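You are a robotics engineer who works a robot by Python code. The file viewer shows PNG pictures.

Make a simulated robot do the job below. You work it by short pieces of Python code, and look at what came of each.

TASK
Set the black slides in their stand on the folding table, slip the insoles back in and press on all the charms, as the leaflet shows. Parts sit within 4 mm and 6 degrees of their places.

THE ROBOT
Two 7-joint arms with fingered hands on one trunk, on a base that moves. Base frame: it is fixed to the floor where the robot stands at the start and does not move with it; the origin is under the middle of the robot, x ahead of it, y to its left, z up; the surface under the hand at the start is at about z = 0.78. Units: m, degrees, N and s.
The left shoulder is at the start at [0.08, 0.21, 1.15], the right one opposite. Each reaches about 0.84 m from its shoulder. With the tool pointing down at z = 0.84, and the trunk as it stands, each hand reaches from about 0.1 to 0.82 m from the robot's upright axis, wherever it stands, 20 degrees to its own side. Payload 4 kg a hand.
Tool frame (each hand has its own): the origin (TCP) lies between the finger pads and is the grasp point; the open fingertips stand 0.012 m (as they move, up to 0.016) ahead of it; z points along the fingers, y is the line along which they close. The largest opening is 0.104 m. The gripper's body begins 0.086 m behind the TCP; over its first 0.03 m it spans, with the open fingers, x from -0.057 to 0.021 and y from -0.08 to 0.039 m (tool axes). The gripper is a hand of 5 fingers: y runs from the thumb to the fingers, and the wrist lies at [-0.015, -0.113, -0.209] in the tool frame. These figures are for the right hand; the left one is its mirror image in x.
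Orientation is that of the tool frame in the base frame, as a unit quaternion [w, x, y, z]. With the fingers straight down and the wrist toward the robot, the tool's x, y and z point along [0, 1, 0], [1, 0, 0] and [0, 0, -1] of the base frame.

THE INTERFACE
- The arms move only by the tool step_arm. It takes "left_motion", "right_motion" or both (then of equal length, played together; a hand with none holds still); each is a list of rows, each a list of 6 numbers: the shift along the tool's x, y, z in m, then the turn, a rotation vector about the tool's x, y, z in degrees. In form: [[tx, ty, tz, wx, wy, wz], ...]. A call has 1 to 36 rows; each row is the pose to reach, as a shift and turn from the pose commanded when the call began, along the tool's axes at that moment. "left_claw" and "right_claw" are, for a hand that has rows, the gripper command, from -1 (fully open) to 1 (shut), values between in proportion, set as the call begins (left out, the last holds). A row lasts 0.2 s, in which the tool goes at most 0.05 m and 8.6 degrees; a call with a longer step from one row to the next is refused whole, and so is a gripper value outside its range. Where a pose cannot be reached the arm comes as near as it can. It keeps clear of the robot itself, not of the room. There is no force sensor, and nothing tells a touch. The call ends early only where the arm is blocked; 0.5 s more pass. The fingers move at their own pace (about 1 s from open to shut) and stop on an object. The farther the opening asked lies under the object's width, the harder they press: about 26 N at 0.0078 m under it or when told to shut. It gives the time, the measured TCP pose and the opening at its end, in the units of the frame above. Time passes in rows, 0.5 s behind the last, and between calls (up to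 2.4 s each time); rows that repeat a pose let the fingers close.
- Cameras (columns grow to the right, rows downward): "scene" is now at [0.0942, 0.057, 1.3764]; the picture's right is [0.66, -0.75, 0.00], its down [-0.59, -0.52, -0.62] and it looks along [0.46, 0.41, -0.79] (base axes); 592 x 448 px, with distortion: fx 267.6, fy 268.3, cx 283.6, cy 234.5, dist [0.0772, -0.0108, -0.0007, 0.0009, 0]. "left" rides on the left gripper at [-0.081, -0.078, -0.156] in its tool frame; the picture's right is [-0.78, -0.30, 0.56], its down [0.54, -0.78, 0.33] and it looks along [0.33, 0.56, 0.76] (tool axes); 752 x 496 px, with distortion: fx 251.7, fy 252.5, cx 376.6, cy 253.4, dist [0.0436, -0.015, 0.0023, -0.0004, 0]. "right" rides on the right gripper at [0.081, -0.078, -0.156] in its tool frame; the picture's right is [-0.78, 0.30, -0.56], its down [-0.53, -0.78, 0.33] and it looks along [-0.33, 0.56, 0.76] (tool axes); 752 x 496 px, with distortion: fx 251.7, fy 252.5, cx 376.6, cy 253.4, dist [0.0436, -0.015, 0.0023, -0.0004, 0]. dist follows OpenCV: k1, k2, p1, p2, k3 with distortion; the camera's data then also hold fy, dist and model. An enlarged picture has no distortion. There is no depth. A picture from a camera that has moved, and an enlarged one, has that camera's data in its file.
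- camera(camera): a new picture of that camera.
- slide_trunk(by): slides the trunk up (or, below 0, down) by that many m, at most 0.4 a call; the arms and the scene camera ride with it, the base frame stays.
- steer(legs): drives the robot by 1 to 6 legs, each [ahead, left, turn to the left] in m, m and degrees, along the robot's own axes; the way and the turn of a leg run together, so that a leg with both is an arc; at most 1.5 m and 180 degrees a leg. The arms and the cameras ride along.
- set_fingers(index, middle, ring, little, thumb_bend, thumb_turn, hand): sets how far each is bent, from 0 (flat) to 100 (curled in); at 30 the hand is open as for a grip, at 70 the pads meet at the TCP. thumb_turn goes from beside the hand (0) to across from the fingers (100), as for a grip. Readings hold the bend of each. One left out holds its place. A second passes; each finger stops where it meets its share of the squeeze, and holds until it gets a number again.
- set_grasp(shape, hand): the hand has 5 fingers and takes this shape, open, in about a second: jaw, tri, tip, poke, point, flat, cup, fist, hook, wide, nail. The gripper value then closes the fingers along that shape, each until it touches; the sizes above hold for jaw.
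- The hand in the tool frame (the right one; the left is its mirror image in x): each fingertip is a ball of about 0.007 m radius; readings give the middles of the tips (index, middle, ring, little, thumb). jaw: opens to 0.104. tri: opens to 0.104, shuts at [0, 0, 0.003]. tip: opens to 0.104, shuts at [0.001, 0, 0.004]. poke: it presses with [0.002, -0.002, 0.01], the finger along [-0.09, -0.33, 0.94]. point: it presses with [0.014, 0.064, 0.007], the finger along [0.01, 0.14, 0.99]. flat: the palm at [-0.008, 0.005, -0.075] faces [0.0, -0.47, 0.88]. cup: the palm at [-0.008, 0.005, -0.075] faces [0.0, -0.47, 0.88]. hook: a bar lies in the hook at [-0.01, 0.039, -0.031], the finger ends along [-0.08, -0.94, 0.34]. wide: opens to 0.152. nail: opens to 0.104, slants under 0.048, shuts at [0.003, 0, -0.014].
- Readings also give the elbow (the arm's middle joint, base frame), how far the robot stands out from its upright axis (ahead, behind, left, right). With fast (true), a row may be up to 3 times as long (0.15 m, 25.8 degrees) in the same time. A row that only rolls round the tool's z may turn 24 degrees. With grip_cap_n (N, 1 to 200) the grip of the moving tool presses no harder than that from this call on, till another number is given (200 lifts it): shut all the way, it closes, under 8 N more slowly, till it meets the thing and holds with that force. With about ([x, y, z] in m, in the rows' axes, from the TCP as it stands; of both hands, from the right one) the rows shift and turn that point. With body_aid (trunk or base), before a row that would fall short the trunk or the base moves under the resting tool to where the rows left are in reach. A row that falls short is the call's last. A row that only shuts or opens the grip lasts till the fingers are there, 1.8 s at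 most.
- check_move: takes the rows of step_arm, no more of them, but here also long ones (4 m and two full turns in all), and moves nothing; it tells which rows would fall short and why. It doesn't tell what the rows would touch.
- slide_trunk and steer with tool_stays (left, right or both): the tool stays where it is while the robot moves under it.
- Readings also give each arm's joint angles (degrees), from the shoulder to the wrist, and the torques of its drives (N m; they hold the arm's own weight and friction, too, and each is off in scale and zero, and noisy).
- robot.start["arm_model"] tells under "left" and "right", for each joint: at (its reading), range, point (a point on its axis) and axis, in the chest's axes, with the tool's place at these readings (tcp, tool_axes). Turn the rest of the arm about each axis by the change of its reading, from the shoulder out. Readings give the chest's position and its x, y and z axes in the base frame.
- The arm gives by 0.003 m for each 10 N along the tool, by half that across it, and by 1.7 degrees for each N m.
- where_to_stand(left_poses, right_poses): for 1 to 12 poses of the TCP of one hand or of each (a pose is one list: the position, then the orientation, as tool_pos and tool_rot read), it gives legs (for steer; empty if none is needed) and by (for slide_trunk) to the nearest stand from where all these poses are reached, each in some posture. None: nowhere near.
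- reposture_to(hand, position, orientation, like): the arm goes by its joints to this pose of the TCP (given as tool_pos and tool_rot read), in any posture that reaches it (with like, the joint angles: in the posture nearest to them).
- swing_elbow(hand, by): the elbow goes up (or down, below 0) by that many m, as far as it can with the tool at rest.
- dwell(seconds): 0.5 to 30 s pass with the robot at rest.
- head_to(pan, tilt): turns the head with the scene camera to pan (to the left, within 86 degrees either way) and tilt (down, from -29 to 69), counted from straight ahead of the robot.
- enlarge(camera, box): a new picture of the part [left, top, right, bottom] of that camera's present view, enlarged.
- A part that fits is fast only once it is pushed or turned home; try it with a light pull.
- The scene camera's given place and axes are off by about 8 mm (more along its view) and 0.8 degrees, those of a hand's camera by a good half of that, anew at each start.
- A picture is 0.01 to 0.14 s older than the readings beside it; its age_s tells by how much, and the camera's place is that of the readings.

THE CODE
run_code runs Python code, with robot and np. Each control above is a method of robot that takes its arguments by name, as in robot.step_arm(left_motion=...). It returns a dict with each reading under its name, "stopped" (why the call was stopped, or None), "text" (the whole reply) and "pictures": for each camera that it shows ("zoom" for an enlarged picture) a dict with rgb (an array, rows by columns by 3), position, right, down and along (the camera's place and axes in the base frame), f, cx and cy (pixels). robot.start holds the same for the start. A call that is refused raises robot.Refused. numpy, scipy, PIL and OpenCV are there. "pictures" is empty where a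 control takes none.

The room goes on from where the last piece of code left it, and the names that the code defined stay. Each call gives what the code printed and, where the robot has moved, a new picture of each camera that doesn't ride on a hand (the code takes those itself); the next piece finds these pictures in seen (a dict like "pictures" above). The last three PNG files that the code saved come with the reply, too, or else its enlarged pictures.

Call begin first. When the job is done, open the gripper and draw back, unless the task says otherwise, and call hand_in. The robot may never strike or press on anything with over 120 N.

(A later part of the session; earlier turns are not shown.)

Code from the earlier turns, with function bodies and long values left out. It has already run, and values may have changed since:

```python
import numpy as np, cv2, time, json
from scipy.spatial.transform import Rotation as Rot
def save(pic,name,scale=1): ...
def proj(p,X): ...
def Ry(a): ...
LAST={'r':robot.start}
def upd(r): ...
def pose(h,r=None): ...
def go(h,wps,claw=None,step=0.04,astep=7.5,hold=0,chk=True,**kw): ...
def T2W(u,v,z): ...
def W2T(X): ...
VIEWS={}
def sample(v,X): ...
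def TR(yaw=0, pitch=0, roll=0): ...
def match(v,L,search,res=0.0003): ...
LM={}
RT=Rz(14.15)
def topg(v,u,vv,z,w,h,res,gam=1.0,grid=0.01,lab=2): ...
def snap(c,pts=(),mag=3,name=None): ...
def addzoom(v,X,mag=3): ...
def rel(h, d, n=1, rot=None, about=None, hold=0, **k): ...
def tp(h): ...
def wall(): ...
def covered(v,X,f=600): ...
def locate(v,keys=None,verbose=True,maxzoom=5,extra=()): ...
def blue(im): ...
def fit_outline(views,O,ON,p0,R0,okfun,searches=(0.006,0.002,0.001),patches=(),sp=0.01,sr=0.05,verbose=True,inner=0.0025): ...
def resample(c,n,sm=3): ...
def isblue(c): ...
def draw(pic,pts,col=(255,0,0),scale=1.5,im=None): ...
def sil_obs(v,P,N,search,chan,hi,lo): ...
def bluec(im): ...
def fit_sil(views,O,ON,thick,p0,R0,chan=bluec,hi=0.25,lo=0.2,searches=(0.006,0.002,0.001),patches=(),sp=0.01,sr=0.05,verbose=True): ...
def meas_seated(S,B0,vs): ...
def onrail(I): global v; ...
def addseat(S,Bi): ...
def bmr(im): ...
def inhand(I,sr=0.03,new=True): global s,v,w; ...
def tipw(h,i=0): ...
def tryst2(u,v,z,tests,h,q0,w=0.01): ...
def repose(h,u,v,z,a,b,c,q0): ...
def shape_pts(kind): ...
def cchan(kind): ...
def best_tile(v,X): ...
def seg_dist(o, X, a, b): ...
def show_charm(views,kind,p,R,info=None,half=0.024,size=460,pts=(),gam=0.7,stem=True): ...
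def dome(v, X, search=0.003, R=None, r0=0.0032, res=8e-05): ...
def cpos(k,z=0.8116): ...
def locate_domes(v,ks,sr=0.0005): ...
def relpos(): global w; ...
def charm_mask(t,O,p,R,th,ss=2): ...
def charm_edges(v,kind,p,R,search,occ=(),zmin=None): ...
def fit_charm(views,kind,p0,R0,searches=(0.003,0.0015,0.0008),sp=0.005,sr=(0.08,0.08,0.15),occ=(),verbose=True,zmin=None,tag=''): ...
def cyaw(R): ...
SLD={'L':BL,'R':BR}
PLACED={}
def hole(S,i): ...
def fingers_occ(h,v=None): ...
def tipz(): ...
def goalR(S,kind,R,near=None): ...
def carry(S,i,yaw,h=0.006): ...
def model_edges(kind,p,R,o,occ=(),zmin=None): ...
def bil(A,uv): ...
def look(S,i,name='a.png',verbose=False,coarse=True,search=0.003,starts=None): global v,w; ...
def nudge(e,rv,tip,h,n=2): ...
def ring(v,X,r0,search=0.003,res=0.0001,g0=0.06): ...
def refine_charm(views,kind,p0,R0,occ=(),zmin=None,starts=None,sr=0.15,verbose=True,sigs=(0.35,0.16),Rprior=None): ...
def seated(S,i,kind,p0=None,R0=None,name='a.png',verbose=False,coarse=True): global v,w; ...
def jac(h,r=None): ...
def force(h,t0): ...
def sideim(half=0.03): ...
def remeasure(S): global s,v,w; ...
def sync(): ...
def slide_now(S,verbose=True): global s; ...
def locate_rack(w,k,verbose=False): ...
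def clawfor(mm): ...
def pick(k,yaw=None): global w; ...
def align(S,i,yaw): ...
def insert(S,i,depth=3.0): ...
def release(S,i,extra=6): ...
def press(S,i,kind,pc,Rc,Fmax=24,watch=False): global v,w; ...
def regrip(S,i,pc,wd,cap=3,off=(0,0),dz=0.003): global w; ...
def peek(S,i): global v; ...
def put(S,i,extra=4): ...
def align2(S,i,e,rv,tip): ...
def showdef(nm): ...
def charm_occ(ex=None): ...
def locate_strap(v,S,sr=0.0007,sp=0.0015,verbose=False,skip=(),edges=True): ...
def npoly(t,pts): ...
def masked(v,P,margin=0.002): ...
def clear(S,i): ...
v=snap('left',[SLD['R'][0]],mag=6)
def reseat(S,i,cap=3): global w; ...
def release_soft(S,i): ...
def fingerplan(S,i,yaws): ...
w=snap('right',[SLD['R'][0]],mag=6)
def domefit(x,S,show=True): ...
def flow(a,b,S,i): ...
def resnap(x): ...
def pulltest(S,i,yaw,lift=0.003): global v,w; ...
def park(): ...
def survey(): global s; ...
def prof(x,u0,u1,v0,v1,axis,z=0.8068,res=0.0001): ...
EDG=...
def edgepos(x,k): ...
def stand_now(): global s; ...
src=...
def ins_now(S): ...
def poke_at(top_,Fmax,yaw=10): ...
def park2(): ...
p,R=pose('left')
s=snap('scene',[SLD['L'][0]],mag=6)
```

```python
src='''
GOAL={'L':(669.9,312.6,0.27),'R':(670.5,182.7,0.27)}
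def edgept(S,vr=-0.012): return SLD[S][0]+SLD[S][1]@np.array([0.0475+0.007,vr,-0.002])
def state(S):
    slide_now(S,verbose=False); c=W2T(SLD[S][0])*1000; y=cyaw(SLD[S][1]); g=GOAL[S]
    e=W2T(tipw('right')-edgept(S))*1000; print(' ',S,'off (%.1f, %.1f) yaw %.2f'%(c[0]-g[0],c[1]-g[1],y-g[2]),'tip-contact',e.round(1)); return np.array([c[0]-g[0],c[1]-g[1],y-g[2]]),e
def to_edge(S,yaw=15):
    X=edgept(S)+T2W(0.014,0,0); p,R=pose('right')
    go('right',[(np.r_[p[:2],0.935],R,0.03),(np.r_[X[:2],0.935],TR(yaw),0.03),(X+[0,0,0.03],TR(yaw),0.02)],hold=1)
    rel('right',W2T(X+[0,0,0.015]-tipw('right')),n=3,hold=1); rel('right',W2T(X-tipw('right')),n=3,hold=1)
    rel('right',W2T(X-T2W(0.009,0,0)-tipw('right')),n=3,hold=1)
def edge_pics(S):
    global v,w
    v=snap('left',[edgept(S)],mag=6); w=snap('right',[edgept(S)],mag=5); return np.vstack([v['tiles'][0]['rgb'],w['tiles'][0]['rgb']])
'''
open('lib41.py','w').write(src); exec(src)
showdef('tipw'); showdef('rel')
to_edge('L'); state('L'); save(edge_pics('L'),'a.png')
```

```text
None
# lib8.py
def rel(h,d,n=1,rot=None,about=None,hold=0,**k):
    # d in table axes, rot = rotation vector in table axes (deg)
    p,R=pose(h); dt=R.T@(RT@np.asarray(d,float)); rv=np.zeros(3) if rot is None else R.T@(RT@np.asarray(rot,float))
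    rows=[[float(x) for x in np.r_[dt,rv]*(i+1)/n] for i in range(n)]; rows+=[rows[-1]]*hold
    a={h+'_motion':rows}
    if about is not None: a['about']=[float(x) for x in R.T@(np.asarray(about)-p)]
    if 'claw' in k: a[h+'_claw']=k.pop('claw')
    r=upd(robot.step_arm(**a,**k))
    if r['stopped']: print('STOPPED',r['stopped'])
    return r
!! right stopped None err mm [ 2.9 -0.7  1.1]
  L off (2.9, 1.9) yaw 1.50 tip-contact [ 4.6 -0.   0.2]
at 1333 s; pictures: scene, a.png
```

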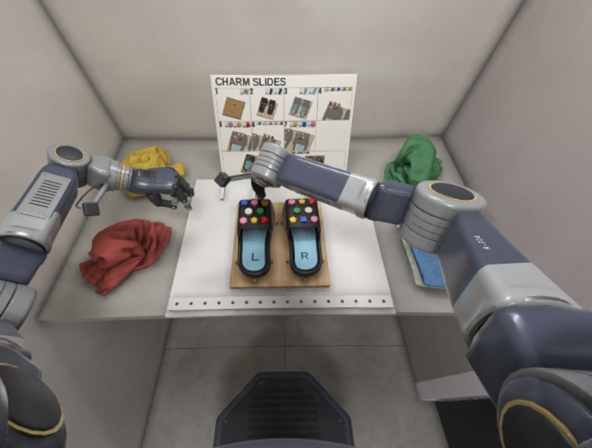

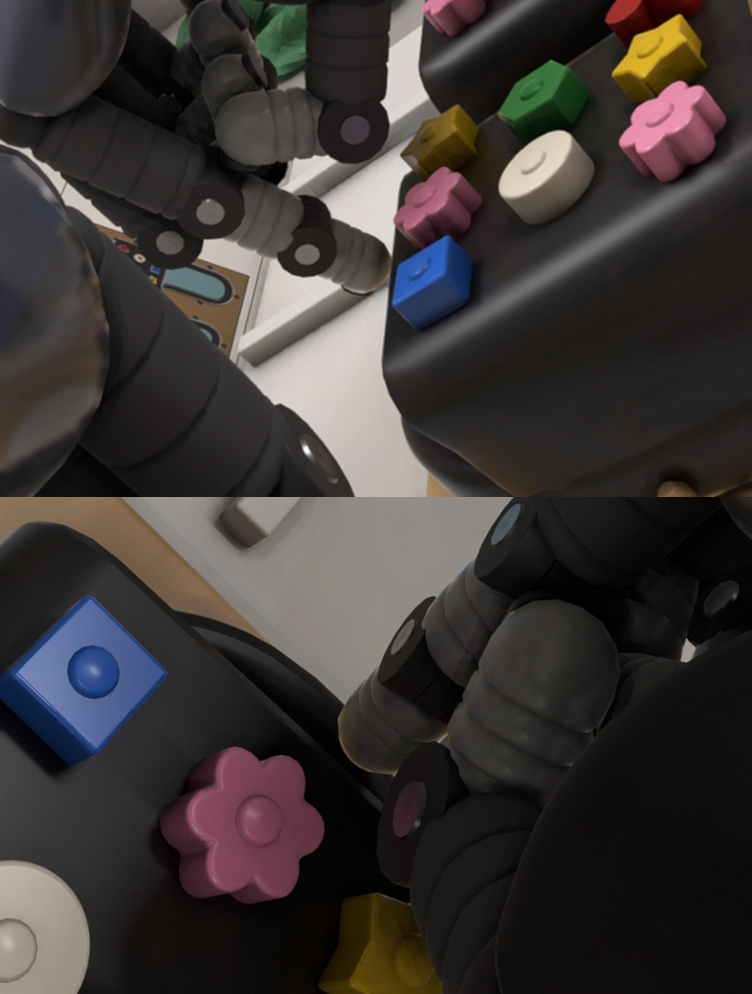

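```python
src='''
def push_back(S):
    o,e=state(S); rel('right',[-(e[0]-1.2)/1000,0,(-2-e[2])/1000],n=2,hold=1); o,e=state(S); o0=o.copy()
    for k in range(9):
        if o[0]<0.7: break
        touching=o0[0]-o[0]>0.2 or e[0]<0.6
        du=min(1.3,max(o[0]-0.3,0.6)); dv=np.clip(-(o[1]+0.5*o[2])/max(o[0],1)*du,-1.1*du,1.1*du) if touching else 0
        rel('right',[-du/1000,dv/1000,0],n=1,hold=1); o,e=state(S)
    rel('right',[0.009,0,0],n=2); state(S)
'''
open('lib42.py','w').write(src); exec(src)
push_back('L'); save(edge_pics('L'),'a.png')
```

```text
L off (2.9, 1.9) yaw 1.49 tip-contact [4.6 0.  0.2]
  L off (2.9, 1.8) yaw 1.45 tip-contact [ 0.1  0.3 -1.6]
  L off (1.2, 1.2) yaw 1.05 tip-contact [ 1.1 -0.4 -0.6]
  L off (0.8, 1.0) yaw 0.95 tip-contact [-0.2 -1.1 -1.5]
  L off (0.6, 0.8) yaw 0.89 tip-contact [ 1.6 -2.3 -3. ]
  L off (0.4, 0.6) yaw 0.76 tip-contact [ 8.4 -1.7 -2.1]
at 1336 s; pictures: scene, a.png
```

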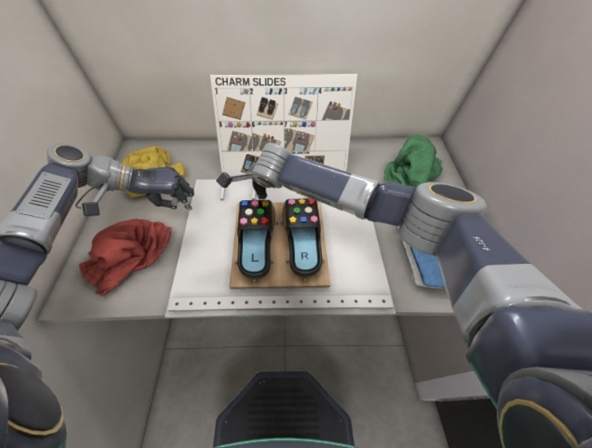

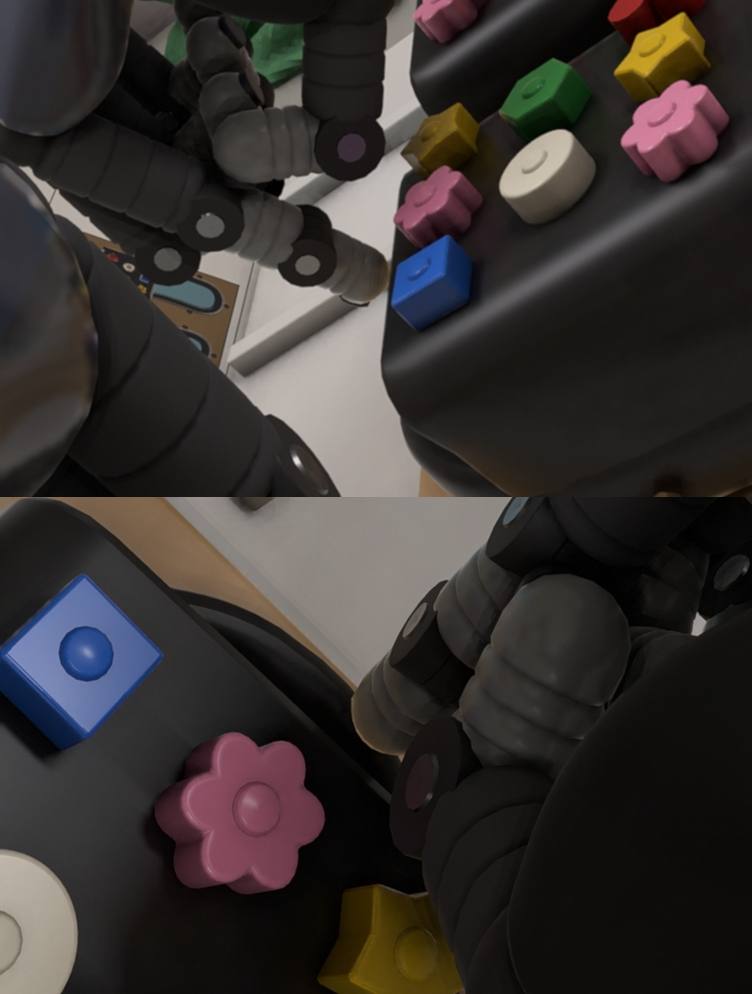

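```python
rel('right',[0.004,0,0.03],n=3,hold=1)
to_edge('R'); push_back('R'); save(edge_pics('R'),'a.png')
rel('right',[0.004,0,0.03],n=3,hold=1); park2(); survey(); stand_now()
```

```text
!! right stopped None err mm [ 1.6 -1.6 -2.6]
  R off (3.0, 1.4) yaw 1.04 tip-contact [ 4.7  1.1 -1.5]
  R off (3.1, 1.4) yaw 1.06 tip-contact [ 1.6  0.3 -2.4]
  R off (3.1, 1.3) yaw 1.06 tip-contact [ 1.1  1.2 -1.4]
  R off (3.1, 1.4) yaw 1.07 tip-contact [ 1.5  0.8 -2.3]
  R off (2.5, 1.4) yaw 1.03 tip-contact [ 1.2  0.1 -1.7]
  R off (2.1, 1.0) yaw 0.84 tip-contact [ 1.9  1.7 -2.7]
  R off (0.6, 0.0) yaw 0.33 tip-contact [ 2.6  2.7 -3.1]
  R off (-0.3, -0.2) yaw 0.18 tip-contact [ 8.2  1.9 -1.4]
slide L [670.38 313.44] yaw 1.04 n=8 maxerr 0.16
L scene yaw 1.03 0:(-0.06,-0.01) 1:(0.02,0.02) 2:(0.01,-0.01) 3:(0.02,0.01) 4:(0.00,-0.02) 5:(0.02,0.02) 6:(0.03,-0.00) 7:(-0.04,-0.00)
slide R [670.28 182.64] yaw 0.45 n=8 maxerr 0.22
R scene yaw 0.45 0:(-0.01,0.04) 1:(0.01,-0.01) 2:(-0.10,-0.02) 3:(-0.02,0.02) 4:(0.02,-0.05) 5:(0.01,0.06) 6:(0.02,0.02) 7:(0.07,-0.06)
stand {'l1': 1.6, 'l2': 2.0, 'r1': 1.7, 'r2': 2.1, 'f': 0.9, 'b1': 1.5, 'b2': 1.2, 'b3': 5.1}
at 1352 s; pictures: scene, a.png
```

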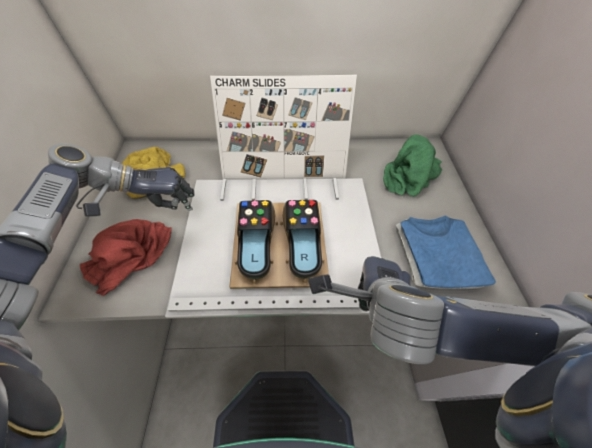

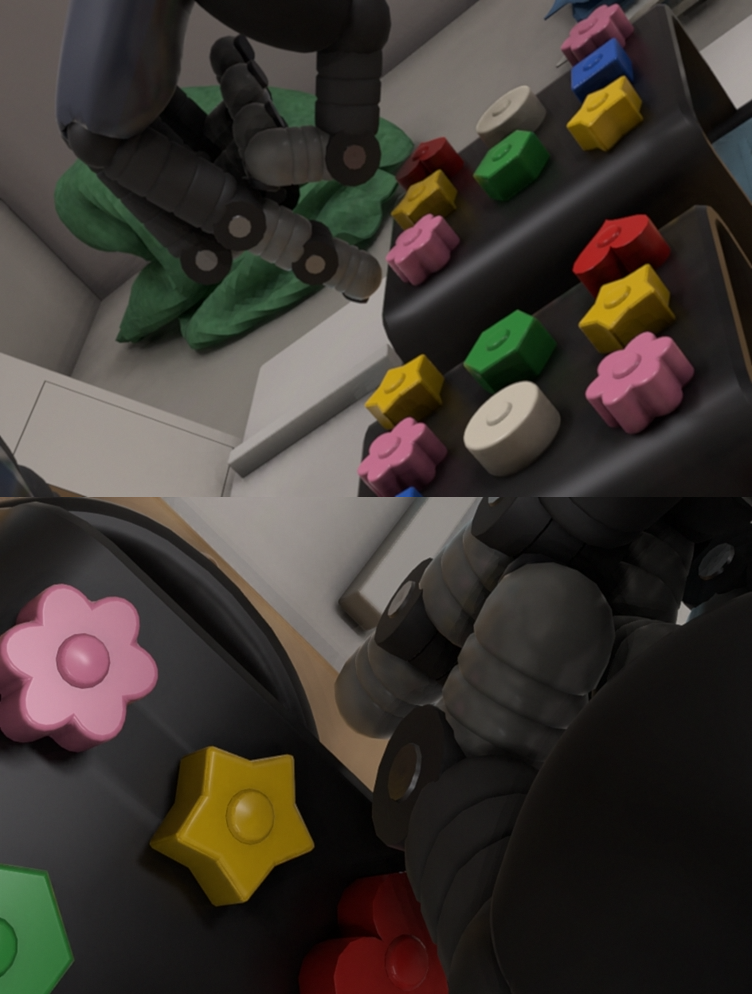

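```python
for S in 'LR':
    s=snap('scene',[SLD[S][0]],mag=6); locate(s,verbose=False,maxzoom=2); out=[]
    for i in range(8):
        d=PLACED[(S,i)]
        if d['kind']=='round': continue
        pc,Rc,info=fit_charm([s],d['kind'],d['p'],d['R'],occ=charm_occ((S,i)),zmin=2.,verbose=False,searches=(0.0012,0.0008),sp=0.0005,sr=(0.002,0.002,0.1))
        rv=W2T(Rot.from_matrix(goalR(S,d['kind'],Rc)@Rc.T).as_rotvec(degrees=True)); rv0=W2T(Rot.from_matrix(goalR(S,d['kind'],d['R'])@d['R'].T).as_rotvec(degrees=True))
        out.append('%s%d %s %.1f (before %.1f)'%(S,i,d['kind'],-rv[2],-rv0[2]))
    print(out)
p,R=pose('right'); go('right',[(np.r_[p[:2],0.97],R,0.03),(T2W(0.60,0.16,0.98),TR(-25),0.03),(T2W(0.77,0.15,0.98),TR(-50),0.03)],hold=1); print(tp('right'),wall(),LAST['r']['right_joint angles'])
w=snap('right',[T2W(0.72,0.185,0.85)],mag=3); addzoom(w,T2W(0.72,0.31,0.85),2.5); print(W2T(w['position']).round(3))
save(np.vstack([(255*(t['rgb']/255.)**0.7).astype(np.uint8) for t in w['tiles']]),'a.png'); save(w['rgb'],'b.png')
```

```text
['L0 square -1.5 (before -3.2)', 'L1 flower 0.4 (before 1.3)', 'L2 star -2.5 (before -2.4)', 'L4 hex -2.4 (before -2.5)', 'L5 flower 0.6 (before 1.9)', 'L6 star 0.3 (before 1.5)', 'L7 heart -1.9 (before -0.1)']
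['R0 flower 2.7 (before 1.5)', 'R1 star -0.7 (before -0.9)', 'R2 heart 3.9 (before 0.1)', 'R3 hex -0.3 (before 0.8)', 'R5 star -2.8 (before -3.0)', 'R6 square -2.0 (before -1.9)', 'R7 flower 2.4 (before 0.3)']
Traceback (most recent call last):
  File "code179", line 10, in <module>
    p,R=pose('right'); go('right',[(np.r_[p[:2],0.97],R,0.03),(T2W(0.60,0.16,0.98),TR(-25),0.03),(T2W(0.77,0.15,0.98),TR(-50),0.03)],hold=1); print(tp('right'),wall(),LAST['r']['right_joint angles'])
                       ~~^^^^^^^^^^^^^^^^^^^^^^^^^^^^^^^^^^^^^^^^^^^^^^^^^^^^^^^^^^^^^^^^^^^^^^^^^^^^^^^^^^^^^^^^^^^^^^^^^^^^^^^^^^^^^^^^^^^
Exception: right hand would fall short: row 2 (row 2: the arm would meet the robot's body; short by 0.01 m and 0.0 degrees; another posture of the arm reaches the last pose; with body_aid the robot looks for a place from which the rows are in reach)
right fingertips at the last pose, as now bent (base frame): [[0.713, 0.336, 0.977], [0.703, 0.329, 1.027], [0.691, 0.317, 1.035], [0.682, 0.309, 1.042], [0.712, 0.34, 1.021]]
at 1352 s; pictures: scene, 3876_zoom.png, 3877_zoom.png, 3878_zoom.png
```

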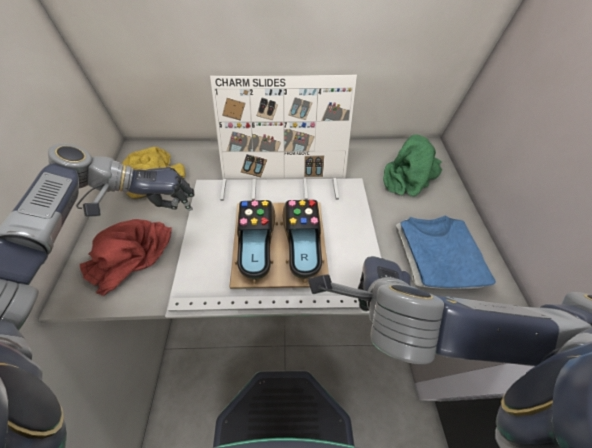

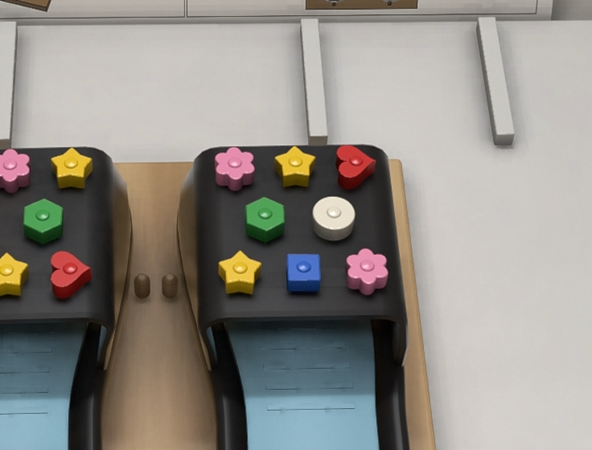

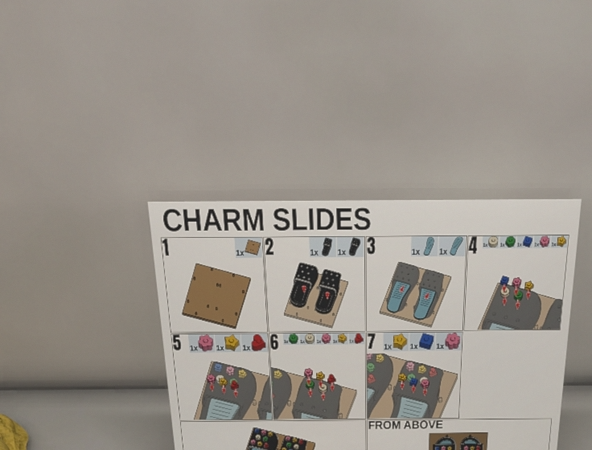

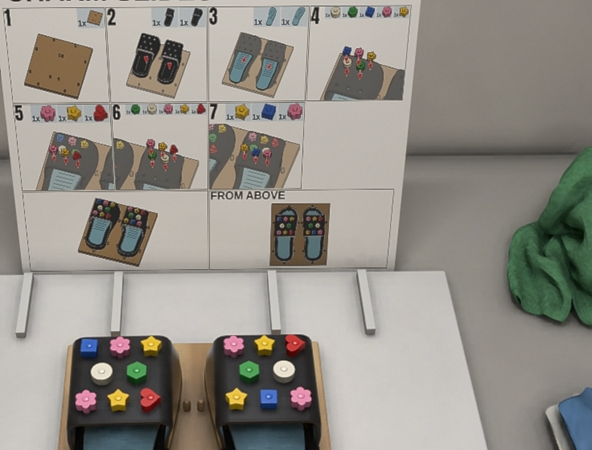

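```python
go('right',[(T2W(0.48,0.13,0.94),TR(-10),0.03),(T2W(0.60,0.15,0.965),TR(-25),0.03),(T2W(0.77,0.12,0.965),TR(-45),0.03)],hold=1); print(tp('right'),wall(),LAST['r']['right_joint angles'])
w=snap('right',[T2W(0.70,0.18,0.87)],mag=3); addzoom(w,T2W(0.70,0.31,0.87),2); print(W2T(w['position']).round(3))
save(np.vstack([(255*(t['rgb']/255.)**0.7).astype(np.uint8) for t in w['tiles']]),'a.png'); save(w['rgb'],'b.png')
for S in 'RL':
    x=snap('right')
    for i in range(8):
        X=PLACED[(S,i)]['p']; uv=proj(x,X)
        if 15<uv[0]<737 and 15<uv[1]<481 and not covered(x,X,1000): addzoom(x,X,5)
    locate_strap(x,S,verbose=True); out=[]
    for i in range(8):
        d=PLACED[(S,i)]
        if d['kind']=='round' or not covered(x,d['p'],1000) or masked(x,d['p'],0.005)[0]: continue
        pc,Rc,info=fit_charm([x],d['kind'],d['p'],d['R'],occ=charm_occ((S,i)),zmin=2.,verbose=False,searches=(0.0012,0.0008),sp=0.0005,sr=(0.002,0.002,0.1))
        rv=W2T(Rot.from_matrix(goalR(S,d['kind'],Rc)@Rc.T).as_rotvec(degrees=True)); out.append('%s%d %s %.1f (n%d %.2f)'%(S,i,d['kind'],-rv[2],info['n'][0],info['inl']))
    print(out)
```

```text
right T=[769.6 118.9 964.5] ypr=[-45.1  -0.1  -0.1] open=0.0 (0.101, 0.259) [8.1, 71.6, -68.2, 57.3, 25.4, -94.9, 84.4]
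[0.774 0.229 1.119]
  loc right ['R0', 'R1', 'R2'] [2, 4, 1, 0] [-1.2   0.81  0.75] e [0.02 0.07 0.03] edge med 0.13 n=272
['R0 flower 1.9 (n65 0.85)', 'R1 star -0.8 (n69 0.97)', 'R2 heart 0.5 (n62 0.95)']
locate_strap: nothing seen by right
[]
at 1355 s; pictures: scene, a.png, b.png
```

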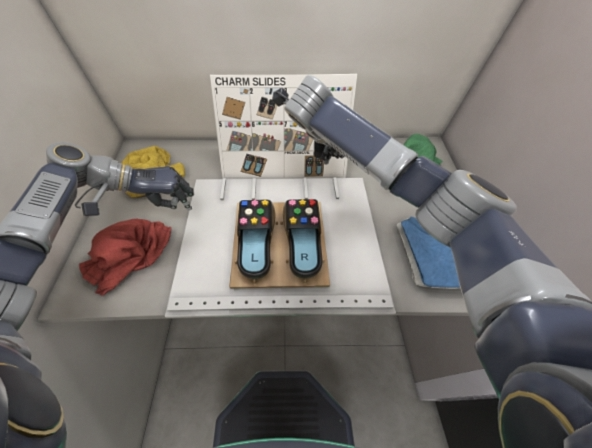

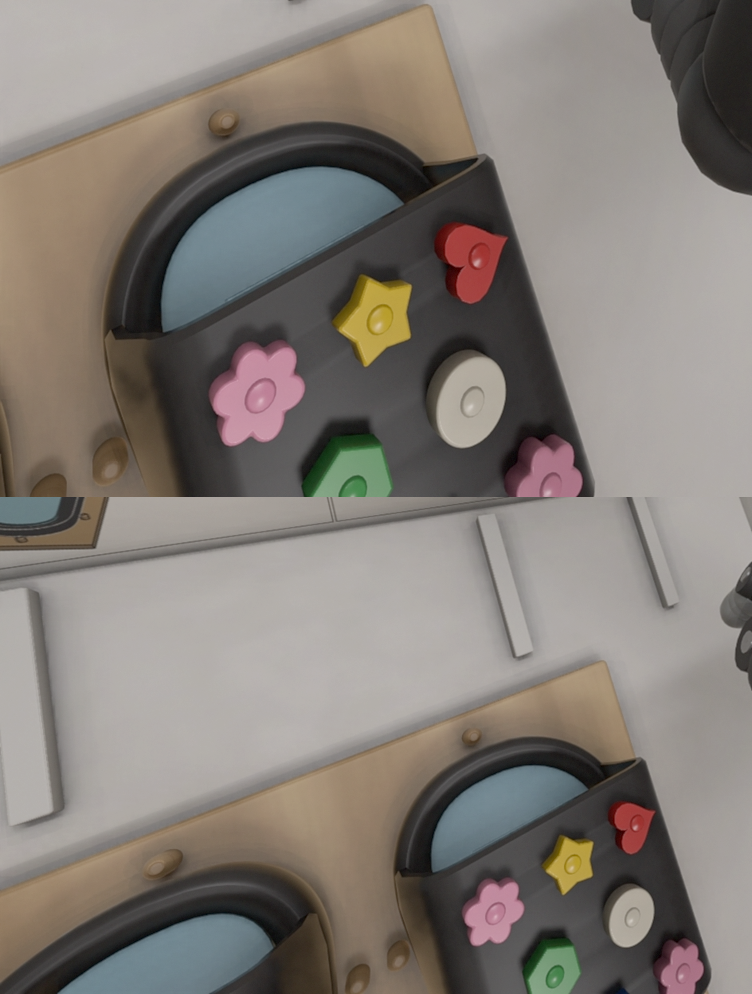

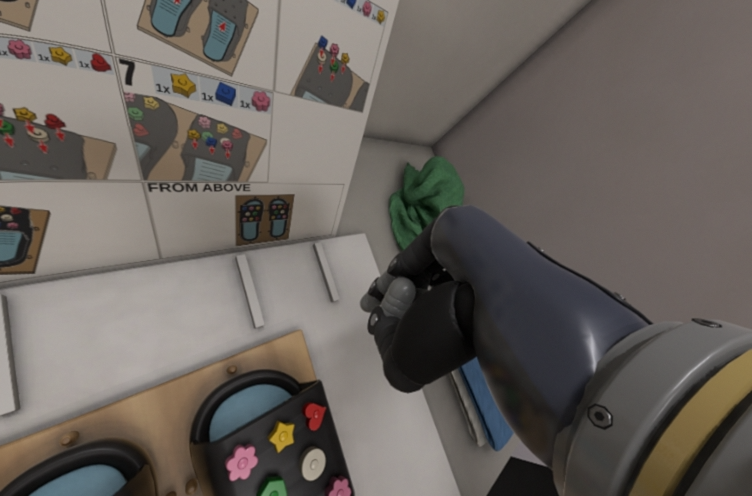

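```python
z=robot.enlarge(camera='right',box=[205,178,330,260])['pictures']['zoom']['rgb']
z=cv2.resize(z[100:330,150:600],None,fx=2.8,fy=3.6,interpolation=cv2.INTER_CUBIC); z=np.clip(255*(z/ z.max())**0.7,0,255).astype(np.uint8)
s=snap('scene',[SLD['L'][0]],mag=6); addzoom(s,SLD['R'][0],6); locate(s,verbose=False,maxzoom=2)
save(z,'a.png'); save(topg(s,0.672,0.248,0.885,0.26,0.11,0.0002),'b.png')
```

```text
at 1355 s; pictures: a.png, b.png
```

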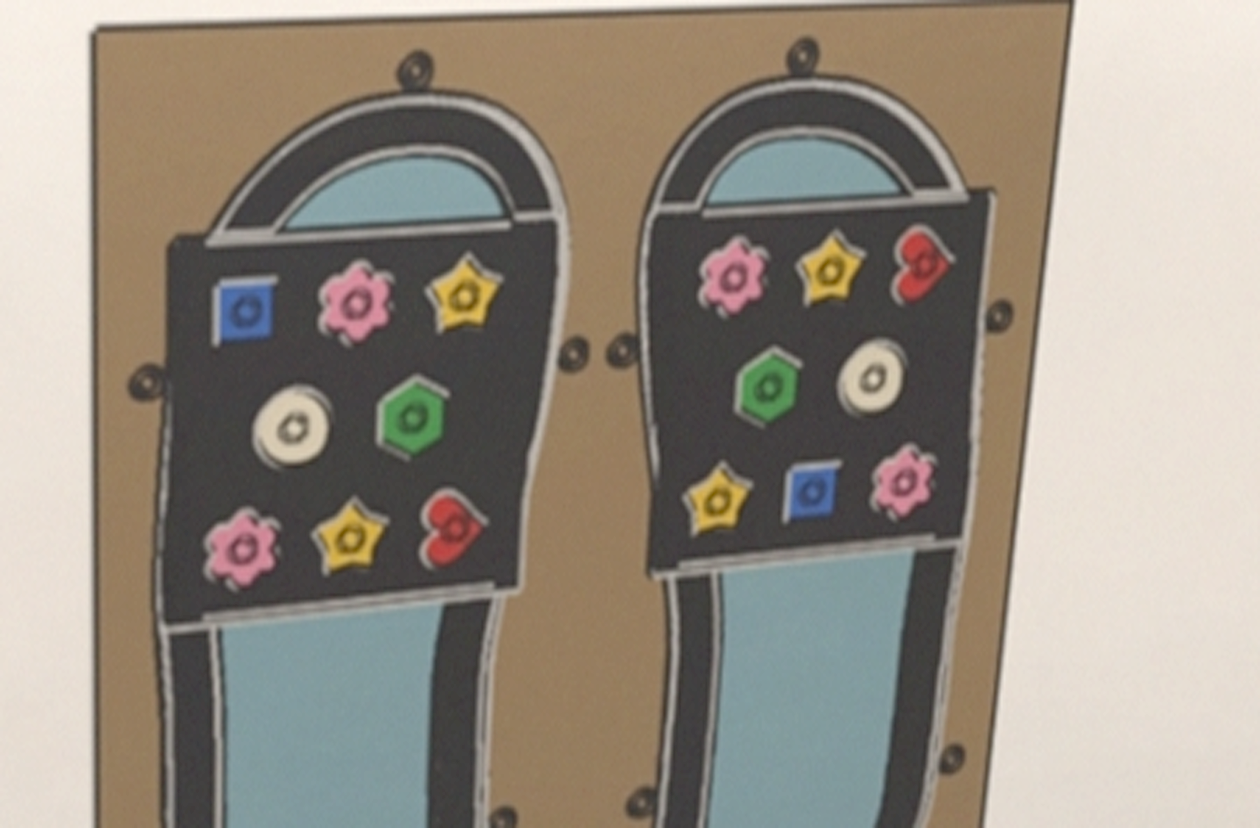

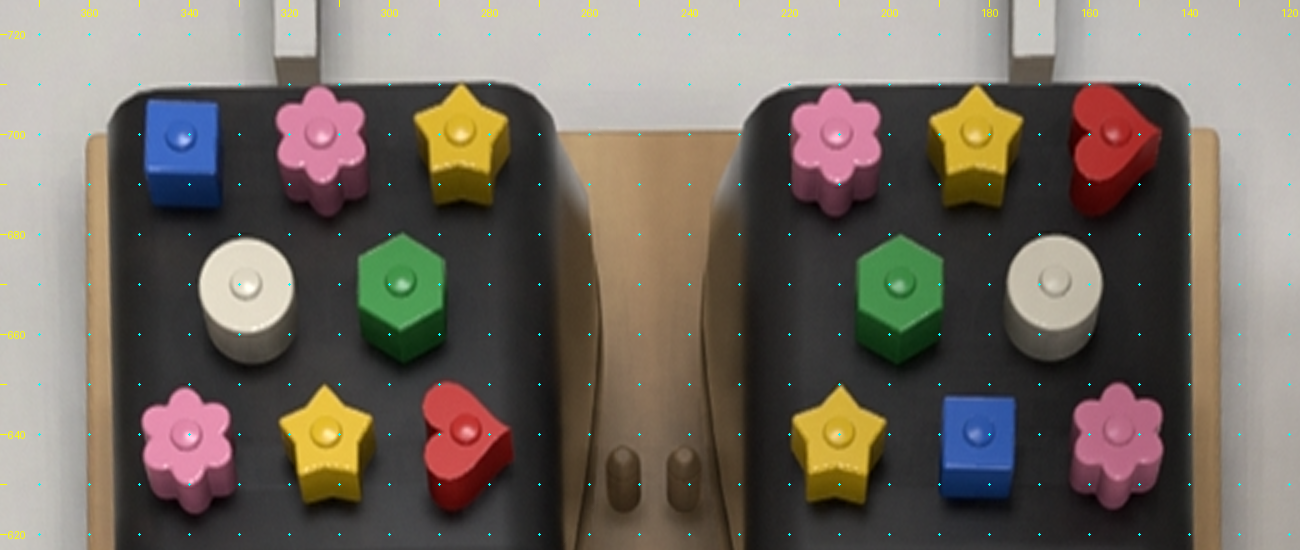

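```python
go('right',[(T2W(0.68,0.12,1.0),TR(-25),0.03),(T2W(0.54,0.07,1.02),TR(-15),0.03)],hold=1); print(tp('right'),wall())
p,R=pose('left'); go('left',[(p+[0,0,0.06],R,0.03),(T2W(0.56,0.46,1.02),TR(-35,5),0.03)],hold=1); print(tp('left'),wall())
for h in ('right','left'): upd(robot.set_grasp(shape='jaw',hand=h))
upd(robot.step_arm(left_motion=[[0]*6]*3,right_motion=[[0]*6]*3,left_claw=-1,right_claw=-1,grip_cap_n=200))
upd(robot.dwell(seconds=2)); print(tp('left'),tp('right'),wall())
survey(); stand_now()
for S in 'LR': ins_now(S)
stand_now(); save(topg(s,0.62,0.245,0.8068,0.30,0.36,0.0003),'a.png')
save(VIEWS['s0']['rgb'],'b.png')
```

```text
right T=[ 541.4   71.9 1019.1] ypr=[-15.4  -0.1   0.1] open=0.0 (0.102, 0.105)
!! left stopped None err mm [ 1.1 -3.   1.4]
left T=[ 560.4  456.8 1021.4] ypr=[-34.6   5.    0.3] open=0.2 (0.027, 0.104)
left T=[ 560.2  456.7 1021.4] ypr=[-34.7   5.    0.2] open=103.9 right T=[ 541.5   71.9 1019.2] ypr=[-15.4  -0.1   0.1] open=97.4 (0.027, 0.103)
slide L [670.4  313.48] yaw 1.04 n=8 maxerr 0.18
L scene yaw 1.04 0:(-0.10,0.00) 1:(0.03,0.01) 2:(0.03,-0.03) 3:(0.03,0.01) 4:(-0.04,-0.01) 5:(0.02,0.03) 6:(0.05,0.01) 7:(-0.02,-0.01)
slide R [670.31 182.68] yaw 0.46 n=8 maxerr 0.17
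R scene yaw 0.46 0:(-0.00,0.00) 1:(-0.00,0.01) 2:(-0.06,-0.02) 3:(0.01,0.00) 4:(0.04,-0.02) 5:(-0.01,0.03) 6:(-0.03,0.01) 7:(0.06,-0.02)
stand {'l1': 1.6, 'l2': 2.0, 'r1': 1.6, 'r2': 2.1, 'f': 0.9, 'b1': 1.4, 'b2': 1.2, 'b3': 2.6}
insole L letter in slide frame [-111.96    0.55  -43.19] score 0.97
insole R letter in slide frame [-111.94    0.25  -43.21] score 0.97
stand {'l1': 1.6, 'l2': 2.0, 'r1': 1.6, 'r2': 2.1, 'f': 1.0, 'b1': 1.4, 'b2': 1.2, 'b3': 2.6}
at 1371 s; pictures: scene, a.png, b.png
```

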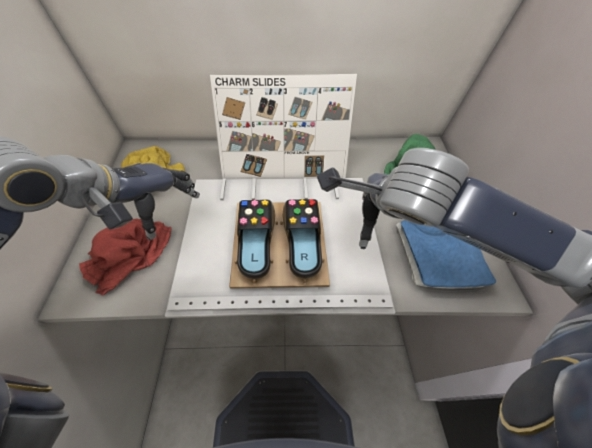

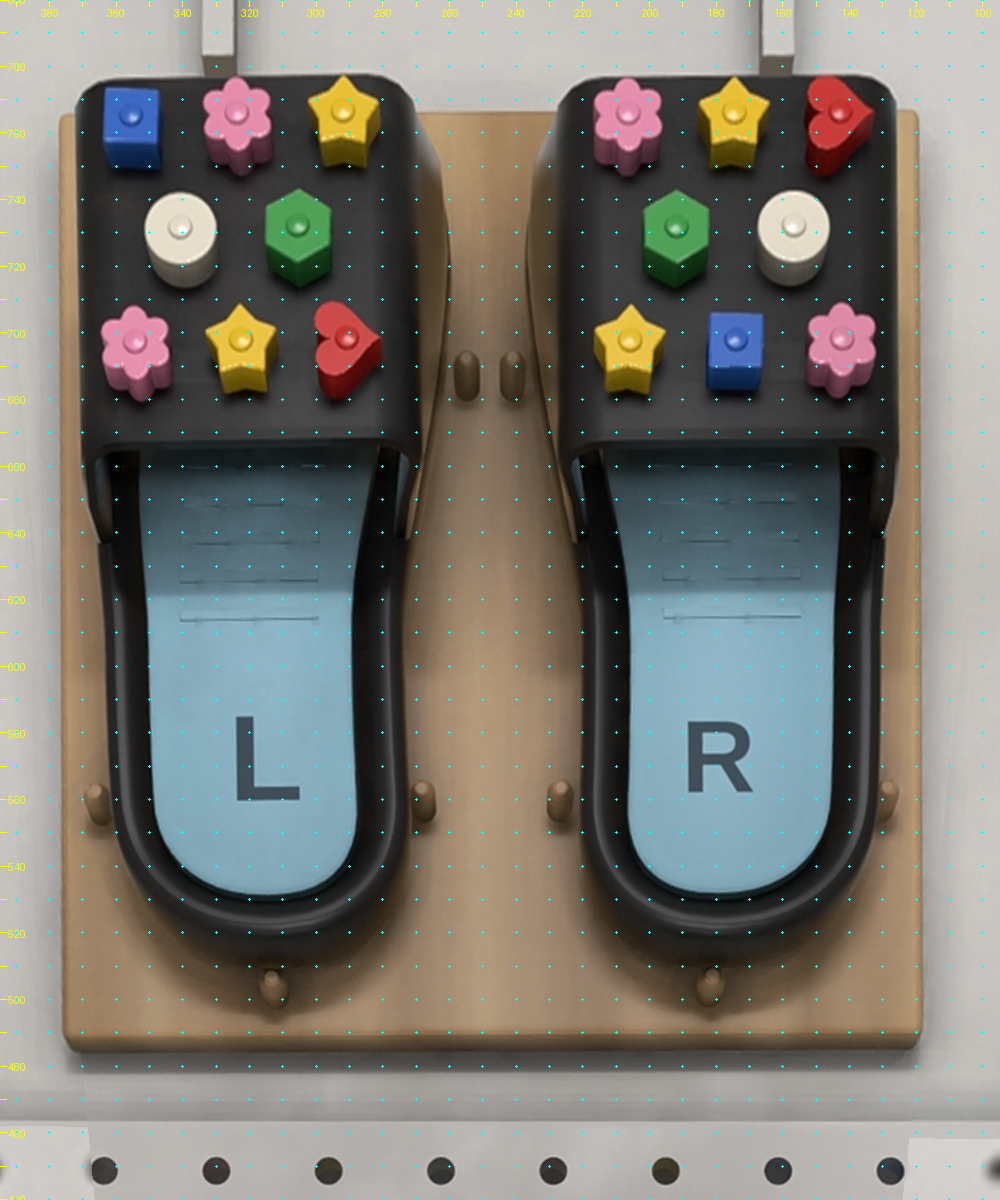

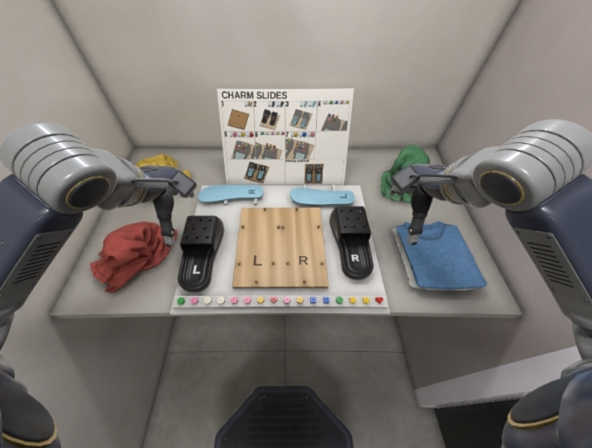

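Request:
hand_in()

```text
Handed in.
```

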